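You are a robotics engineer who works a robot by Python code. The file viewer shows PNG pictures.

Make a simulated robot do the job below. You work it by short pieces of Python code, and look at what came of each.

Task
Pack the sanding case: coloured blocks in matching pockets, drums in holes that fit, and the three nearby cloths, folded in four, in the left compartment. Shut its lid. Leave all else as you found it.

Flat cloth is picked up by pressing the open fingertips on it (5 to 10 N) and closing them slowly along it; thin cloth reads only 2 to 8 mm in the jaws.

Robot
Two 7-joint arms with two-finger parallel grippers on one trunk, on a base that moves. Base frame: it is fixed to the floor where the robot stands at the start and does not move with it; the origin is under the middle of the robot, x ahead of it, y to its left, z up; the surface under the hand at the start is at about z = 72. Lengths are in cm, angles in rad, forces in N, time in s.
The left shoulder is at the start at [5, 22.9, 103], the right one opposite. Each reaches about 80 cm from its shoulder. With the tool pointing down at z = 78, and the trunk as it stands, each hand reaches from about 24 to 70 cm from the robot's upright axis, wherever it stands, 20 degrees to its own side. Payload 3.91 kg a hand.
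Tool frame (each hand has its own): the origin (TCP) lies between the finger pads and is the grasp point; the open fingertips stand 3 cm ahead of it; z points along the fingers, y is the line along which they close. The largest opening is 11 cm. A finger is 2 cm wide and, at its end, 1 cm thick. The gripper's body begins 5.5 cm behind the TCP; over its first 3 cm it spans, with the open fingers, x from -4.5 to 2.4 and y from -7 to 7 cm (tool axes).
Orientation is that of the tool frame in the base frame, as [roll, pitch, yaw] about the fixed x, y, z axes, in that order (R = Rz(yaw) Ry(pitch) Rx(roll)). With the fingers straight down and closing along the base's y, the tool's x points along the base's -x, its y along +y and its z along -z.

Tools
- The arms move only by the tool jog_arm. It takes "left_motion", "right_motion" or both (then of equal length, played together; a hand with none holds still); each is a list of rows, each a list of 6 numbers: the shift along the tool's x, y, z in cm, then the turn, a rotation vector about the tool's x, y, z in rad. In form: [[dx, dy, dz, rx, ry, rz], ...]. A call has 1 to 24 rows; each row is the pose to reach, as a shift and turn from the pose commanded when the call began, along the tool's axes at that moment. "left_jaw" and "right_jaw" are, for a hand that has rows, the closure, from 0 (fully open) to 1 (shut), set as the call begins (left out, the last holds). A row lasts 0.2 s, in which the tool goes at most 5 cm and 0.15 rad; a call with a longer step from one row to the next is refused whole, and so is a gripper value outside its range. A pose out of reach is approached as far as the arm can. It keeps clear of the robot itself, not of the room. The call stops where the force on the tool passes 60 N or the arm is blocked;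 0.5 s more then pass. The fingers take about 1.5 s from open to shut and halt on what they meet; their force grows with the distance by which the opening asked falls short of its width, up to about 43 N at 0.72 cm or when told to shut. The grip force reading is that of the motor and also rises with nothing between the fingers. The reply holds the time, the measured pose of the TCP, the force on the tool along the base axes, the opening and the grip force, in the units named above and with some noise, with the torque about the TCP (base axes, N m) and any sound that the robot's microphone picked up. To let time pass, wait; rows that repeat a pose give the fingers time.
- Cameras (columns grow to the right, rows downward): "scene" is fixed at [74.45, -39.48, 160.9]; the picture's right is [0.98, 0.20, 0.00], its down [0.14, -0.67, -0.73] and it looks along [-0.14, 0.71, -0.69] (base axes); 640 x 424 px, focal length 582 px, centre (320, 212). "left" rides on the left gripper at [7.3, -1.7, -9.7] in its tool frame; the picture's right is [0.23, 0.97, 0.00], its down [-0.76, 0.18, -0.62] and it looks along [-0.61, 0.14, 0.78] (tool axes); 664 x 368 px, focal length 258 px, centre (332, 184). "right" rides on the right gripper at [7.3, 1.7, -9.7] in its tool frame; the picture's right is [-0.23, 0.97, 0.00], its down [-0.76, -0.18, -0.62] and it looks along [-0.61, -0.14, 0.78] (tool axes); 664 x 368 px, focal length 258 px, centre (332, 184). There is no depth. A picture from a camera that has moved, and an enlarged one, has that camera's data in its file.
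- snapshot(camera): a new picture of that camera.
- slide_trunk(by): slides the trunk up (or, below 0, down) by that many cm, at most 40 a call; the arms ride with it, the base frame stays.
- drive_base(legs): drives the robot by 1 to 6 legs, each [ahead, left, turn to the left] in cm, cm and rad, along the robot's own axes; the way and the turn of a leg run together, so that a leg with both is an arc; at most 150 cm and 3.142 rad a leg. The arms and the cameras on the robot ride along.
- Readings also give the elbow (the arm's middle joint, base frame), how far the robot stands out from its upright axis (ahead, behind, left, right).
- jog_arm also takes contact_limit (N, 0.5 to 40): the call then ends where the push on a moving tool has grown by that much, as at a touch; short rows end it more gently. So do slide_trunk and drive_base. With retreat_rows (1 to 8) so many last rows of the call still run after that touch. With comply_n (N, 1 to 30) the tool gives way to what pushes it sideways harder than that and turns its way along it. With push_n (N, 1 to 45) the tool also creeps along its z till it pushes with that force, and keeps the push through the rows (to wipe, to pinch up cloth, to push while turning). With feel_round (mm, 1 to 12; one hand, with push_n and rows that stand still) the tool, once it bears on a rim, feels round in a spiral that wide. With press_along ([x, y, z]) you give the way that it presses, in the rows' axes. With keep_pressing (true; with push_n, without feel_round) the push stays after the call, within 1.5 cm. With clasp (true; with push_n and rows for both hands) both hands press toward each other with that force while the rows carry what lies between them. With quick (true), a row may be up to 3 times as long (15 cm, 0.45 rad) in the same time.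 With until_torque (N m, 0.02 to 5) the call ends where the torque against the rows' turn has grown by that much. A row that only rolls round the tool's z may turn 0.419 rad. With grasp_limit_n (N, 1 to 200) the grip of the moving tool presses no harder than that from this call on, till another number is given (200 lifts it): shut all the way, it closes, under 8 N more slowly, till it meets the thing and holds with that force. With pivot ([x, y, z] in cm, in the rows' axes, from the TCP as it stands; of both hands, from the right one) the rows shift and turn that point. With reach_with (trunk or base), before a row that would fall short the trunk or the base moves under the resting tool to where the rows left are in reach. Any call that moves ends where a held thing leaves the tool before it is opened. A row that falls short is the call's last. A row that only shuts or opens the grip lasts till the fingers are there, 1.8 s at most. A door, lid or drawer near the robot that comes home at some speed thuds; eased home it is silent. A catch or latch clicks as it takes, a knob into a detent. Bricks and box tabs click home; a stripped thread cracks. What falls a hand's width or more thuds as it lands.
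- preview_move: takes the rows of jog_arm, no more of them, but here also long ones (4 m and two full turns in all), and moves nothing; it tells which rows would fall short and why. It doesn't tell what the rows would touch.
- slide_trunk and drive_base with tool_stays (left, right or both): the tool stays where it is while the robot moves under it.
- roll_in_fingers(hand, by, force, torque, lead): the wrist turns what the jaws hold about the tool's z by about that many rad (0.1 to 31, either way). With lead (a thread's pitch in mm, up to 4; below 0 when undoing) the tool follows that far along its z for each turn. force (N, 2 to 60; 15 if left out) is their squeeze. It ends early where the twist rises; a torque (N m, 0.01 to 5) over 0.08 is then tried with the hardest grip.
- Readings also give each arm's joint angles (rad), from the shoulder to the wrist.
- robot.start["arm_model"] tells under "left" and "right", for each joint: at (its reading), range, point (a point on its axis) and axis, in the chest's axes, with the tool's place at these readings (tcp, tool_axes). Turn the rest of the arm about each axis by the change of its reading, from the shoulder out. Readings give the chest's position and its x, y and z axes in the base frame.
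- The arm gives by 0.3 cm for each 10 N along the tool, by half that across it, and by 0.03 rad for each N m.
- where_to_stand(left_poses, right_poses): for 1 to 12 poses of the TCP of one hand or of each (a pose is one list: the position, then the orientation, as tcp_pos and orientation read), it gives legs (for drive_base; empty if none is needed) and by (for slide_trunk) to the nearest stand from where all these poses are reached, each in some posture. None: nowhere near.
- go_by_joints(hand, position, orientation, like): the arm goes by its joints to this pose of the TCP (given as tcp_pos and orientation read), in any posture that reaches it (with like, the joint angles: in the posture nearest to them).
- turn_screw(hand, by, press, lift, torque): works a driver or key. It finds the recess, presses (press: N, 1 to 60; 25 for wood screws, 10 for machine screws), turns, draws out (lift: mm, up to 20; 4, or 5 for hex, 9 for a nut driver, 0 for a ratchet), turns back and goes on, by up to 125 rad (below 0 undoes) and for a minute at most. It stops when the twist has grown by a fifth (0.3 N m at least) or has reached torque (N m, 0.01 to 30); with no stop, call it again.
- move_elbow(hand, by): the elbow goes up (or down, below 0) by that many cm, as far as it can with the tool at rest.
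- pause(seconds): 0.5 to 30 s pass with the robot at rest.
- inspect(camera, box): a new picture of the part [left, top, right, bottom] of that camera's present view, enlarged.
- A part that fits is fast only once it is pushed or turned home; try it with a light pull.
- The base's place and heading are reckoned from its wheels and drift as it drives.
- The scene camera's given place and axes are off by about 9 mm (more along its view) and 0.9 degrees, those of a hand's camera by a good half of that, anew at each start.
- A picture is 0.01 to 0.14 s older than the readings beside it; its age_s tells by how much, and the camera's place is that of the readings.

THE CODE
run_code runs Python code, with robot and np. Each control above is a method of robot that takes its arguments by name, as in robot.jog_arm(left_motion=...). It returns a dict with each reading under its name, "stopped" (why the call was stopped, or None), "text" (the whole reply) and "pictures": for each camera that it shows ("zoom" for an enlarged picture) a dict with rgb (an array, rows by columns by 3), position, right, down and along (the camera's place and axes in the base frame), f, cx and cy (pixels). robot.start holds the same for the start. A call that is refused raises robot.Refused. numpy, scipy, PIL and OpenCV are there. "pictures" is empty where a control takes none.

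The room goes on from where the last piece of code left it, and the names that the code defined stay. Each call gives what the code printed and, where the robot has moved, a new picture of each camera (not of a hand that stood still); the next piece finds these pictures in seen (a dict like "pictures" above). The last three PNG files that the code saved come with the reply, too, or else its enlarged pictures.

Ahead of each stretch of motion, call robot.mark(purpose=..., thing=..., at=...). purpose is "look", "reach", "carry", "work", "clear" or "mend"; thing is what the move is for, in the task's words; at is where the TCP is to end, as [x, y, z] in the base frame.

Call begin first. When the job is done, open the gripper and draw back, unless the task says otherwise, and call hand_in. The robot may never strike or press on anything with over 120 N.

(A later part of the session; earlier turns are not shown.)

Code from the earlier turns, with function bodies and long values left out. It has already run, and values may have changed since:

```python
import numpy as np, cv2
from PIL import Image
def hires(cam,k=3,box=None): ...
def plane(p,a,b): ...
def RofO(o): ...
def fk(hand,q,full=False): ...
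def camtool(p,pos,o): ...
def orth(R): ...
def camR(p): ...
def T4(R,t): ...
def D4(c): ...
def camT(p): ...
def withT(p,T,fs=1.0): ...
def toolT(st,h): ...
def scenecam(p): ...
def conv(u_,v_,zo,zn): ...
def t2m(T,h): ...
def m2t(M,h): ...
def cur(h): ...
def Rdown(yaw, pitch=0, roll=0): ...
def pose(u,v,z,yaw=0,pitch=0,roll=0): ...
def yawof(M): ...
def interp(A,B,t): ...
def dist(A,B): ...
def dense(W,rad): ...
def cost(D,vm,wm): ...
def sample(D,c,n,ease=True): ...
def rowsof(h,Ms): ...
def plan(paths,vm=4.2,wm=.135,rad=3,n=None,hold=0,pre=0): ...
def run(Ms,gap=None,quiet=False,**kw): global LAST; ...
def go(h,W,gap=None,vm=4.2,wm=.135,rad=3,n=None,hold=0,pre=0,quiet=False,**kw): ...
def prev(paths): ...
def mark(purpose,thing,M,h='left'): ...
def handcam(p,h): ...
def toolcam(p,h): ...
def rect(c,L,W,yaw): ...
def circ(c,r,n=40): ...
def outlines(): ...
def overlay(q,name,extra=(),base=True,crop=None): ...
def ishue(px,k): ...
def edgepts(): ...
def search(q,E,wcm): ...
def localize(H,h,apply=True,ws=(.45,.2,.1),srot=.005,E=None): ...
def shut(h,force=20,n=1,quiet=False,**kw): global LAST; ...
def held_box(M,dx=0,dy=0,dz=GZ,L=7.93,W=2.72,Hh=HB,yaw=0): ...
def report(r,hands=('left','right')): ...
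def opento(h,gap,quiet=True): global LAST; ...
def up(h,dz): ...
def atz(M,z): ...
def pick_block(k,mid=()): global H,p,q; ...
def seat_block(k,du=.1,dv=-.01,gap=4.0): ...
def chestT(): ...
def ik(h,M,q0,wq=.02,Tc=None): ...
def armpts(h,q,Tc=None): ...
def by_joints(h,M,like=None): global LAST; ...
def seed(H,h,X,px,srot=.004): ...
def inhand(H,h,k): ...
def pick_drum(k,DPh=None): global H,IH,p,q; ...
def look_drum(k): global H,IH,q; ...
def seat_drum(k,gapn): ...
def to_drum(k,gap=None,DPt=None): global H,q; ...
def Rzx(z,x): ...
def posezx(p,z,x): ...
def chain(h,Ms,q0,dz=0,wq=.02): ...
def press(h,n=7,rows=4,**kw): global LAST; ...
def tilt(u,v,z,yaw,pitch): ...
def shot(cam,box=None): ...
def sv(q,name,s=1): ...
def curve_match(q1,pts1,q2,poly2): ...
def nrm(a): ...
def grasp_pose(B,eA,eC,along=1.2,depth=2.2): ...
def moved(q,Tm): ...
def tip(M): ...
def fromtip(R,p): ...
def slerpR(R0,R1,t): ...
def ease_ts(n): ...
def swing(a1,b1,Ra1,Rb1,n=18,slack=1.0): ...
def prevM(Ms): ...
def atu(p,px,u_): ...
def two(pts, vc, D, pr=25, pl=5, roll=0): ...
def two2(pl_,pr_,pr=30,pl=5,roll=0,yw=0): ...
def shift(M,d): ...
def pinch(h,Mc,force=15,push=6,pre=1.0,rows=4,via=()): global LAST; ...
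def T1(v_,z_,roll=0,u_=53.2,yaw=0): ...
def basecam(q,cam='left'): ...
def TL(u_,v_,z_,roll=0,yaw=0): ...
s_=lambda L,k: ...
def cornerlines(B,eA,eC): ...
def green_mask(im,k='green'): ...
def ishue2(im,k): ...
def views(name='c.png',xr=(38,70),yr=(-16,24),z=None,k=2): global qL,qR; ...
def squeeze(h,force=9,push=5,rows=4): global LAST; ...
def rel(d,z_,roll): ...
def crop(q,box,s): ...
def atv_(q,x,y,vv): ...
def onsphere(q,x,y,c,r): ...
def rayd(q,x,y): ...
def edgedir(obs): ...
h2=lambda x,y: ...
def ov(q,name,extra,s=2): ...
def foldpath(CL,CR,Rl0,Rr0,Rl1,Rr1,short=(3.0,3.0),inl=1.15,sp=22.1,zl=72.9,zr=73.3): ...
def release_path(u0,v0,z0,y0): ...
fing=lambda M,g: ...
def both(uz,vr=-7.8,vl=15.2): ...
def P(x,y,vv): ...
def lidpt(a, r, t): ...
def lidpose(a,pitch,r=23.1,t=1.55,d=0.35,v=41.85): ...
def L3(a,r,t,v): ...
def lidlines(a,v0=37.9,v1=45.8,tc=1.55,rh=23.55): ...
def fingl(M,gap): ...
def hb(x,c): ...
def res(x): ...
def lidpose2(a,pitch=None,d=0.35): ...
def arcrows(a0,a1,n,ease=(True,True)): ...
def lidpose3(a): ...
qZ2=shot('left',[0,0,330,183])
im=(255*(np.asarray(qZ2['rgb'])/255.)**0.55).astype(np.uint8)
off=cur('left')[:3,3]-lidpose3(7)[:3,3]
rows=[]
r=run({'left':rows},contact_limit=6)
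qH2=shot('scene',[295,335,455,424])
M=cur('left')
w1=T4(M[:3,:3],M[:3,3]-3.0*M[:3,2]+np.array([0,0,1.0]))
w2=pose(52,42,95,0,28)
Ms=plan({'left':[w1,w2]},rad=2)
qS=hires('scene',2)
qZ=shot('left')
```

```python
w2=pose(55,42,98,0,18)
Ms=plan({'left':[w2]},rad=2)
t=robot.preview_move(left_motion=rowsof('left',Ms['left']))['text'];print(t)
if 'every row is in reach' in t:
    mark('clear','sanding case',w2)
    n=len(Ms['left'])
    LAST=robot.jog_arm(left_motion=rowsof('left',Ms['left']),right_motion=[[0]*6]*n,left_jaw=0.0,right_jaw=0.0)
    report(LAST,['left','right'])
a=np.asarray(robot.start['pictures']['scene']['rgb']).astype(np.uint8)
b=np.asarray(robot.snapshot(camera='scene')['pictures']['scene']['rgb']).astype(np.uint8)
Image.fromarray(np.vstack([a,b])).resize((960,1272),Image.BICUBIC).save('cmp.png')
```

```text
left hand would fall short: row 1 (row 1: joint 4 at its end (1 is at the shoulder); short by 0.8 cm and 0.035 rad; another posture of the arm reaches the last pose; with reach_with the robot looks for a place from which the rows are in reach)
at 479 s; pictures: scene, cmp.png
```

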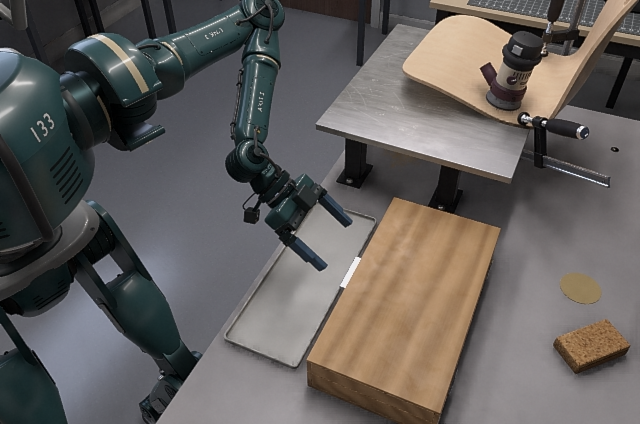

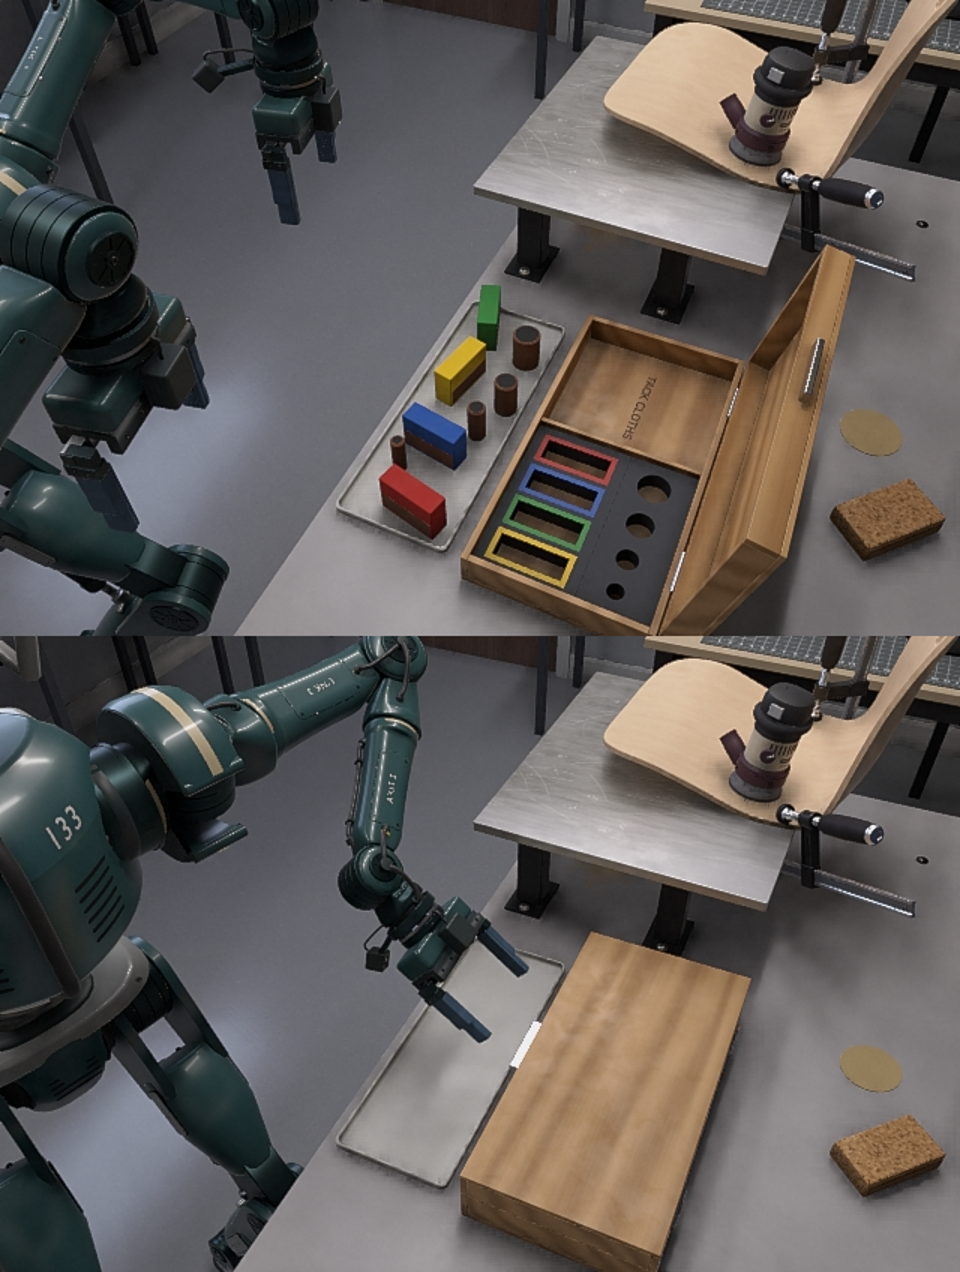

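```python
ok=None
for w2 in [pose(57,42,98,0,15),pose(59,42,98,0,12),pose(61,42,98,0,10)]:
    Ms=plan({'left':[w2]},rad=2)
    t=robot.preview_move(left_motion=rowsof('left',Ms['left']))['text'];print(t[:200])
    if 'every row is in reach' in t: ok=Ms;break
if ok:
    mark('clear','sanding case',w2)
    n=len(ok['left'])
    LAST=robot.jog_arm(left_motion=rowsof('left',ok['left']),right_motion=[[0]*6]*n,left_jaw=0.0,right_jaw=0.0)
    report(LAST,['left','right'])
qH2=shot('scene',[290,185,530,424]);sv(qH2,'s.png',2)
```

```text
every row is in reach
left pos [56.94 42.01 98.06] yaw -0.3 z [ 0.259 -0.005 -0.966] F [0.0, 0.5, 0.4] gap 11.0 grip 0.0 q [ 1.63  1.5  -1.45  2.13  1.47 -1.56  0.92]
right pos [ 46.09 -14.09  92.1 ] yaw 79.2 z [ 0.105  0.16  -0.982] F [0.4, -0.2, -0.3] gap 10.97 grip 0.1 q [ 1.64  0.87 -1.68  1.89  1.66 -1.32 -0.7 ]
   | time_s: 480.4
at 480 s; pictures: scene, right, left, s.png
```

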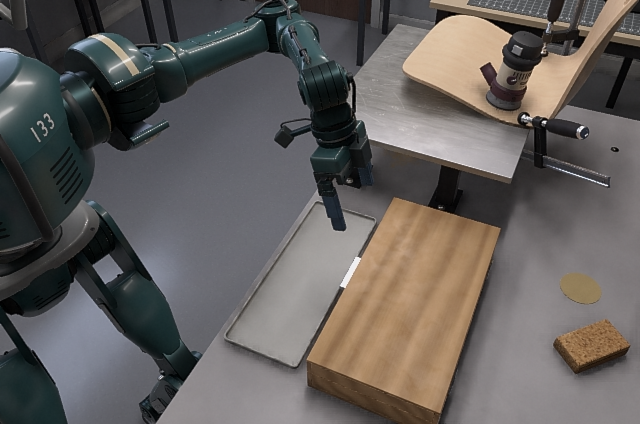

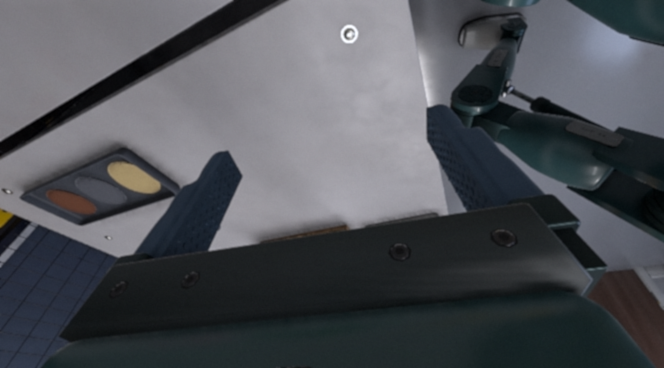

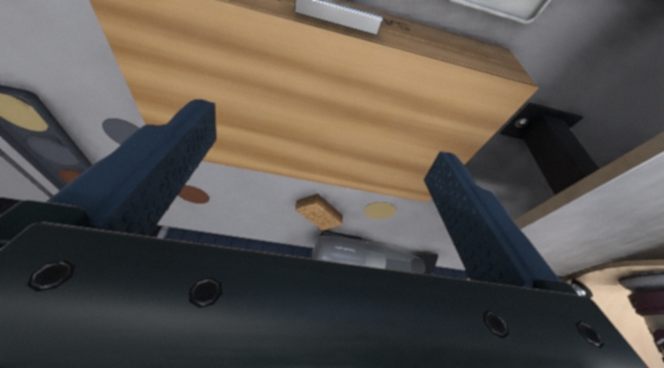

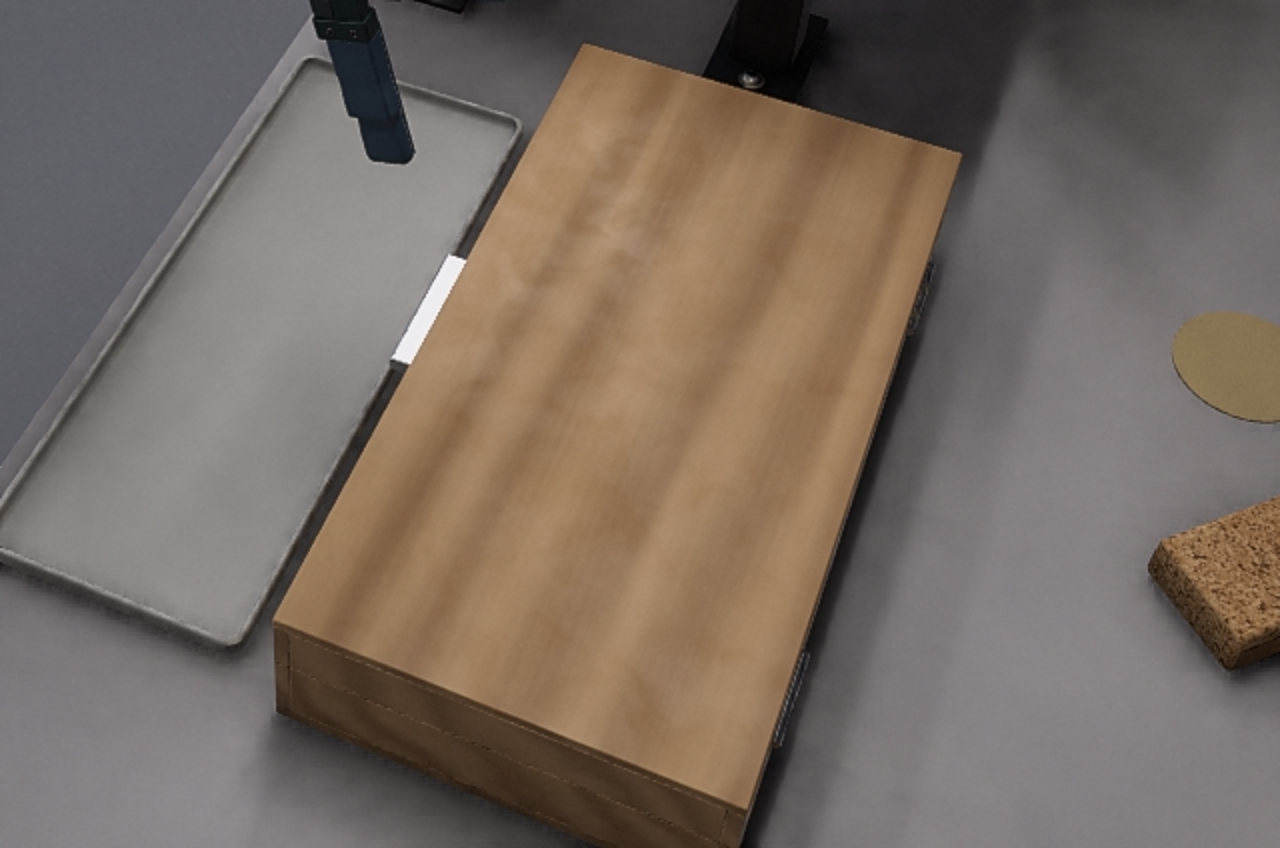

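Request:
hand_in()

```text
Handed in.
```

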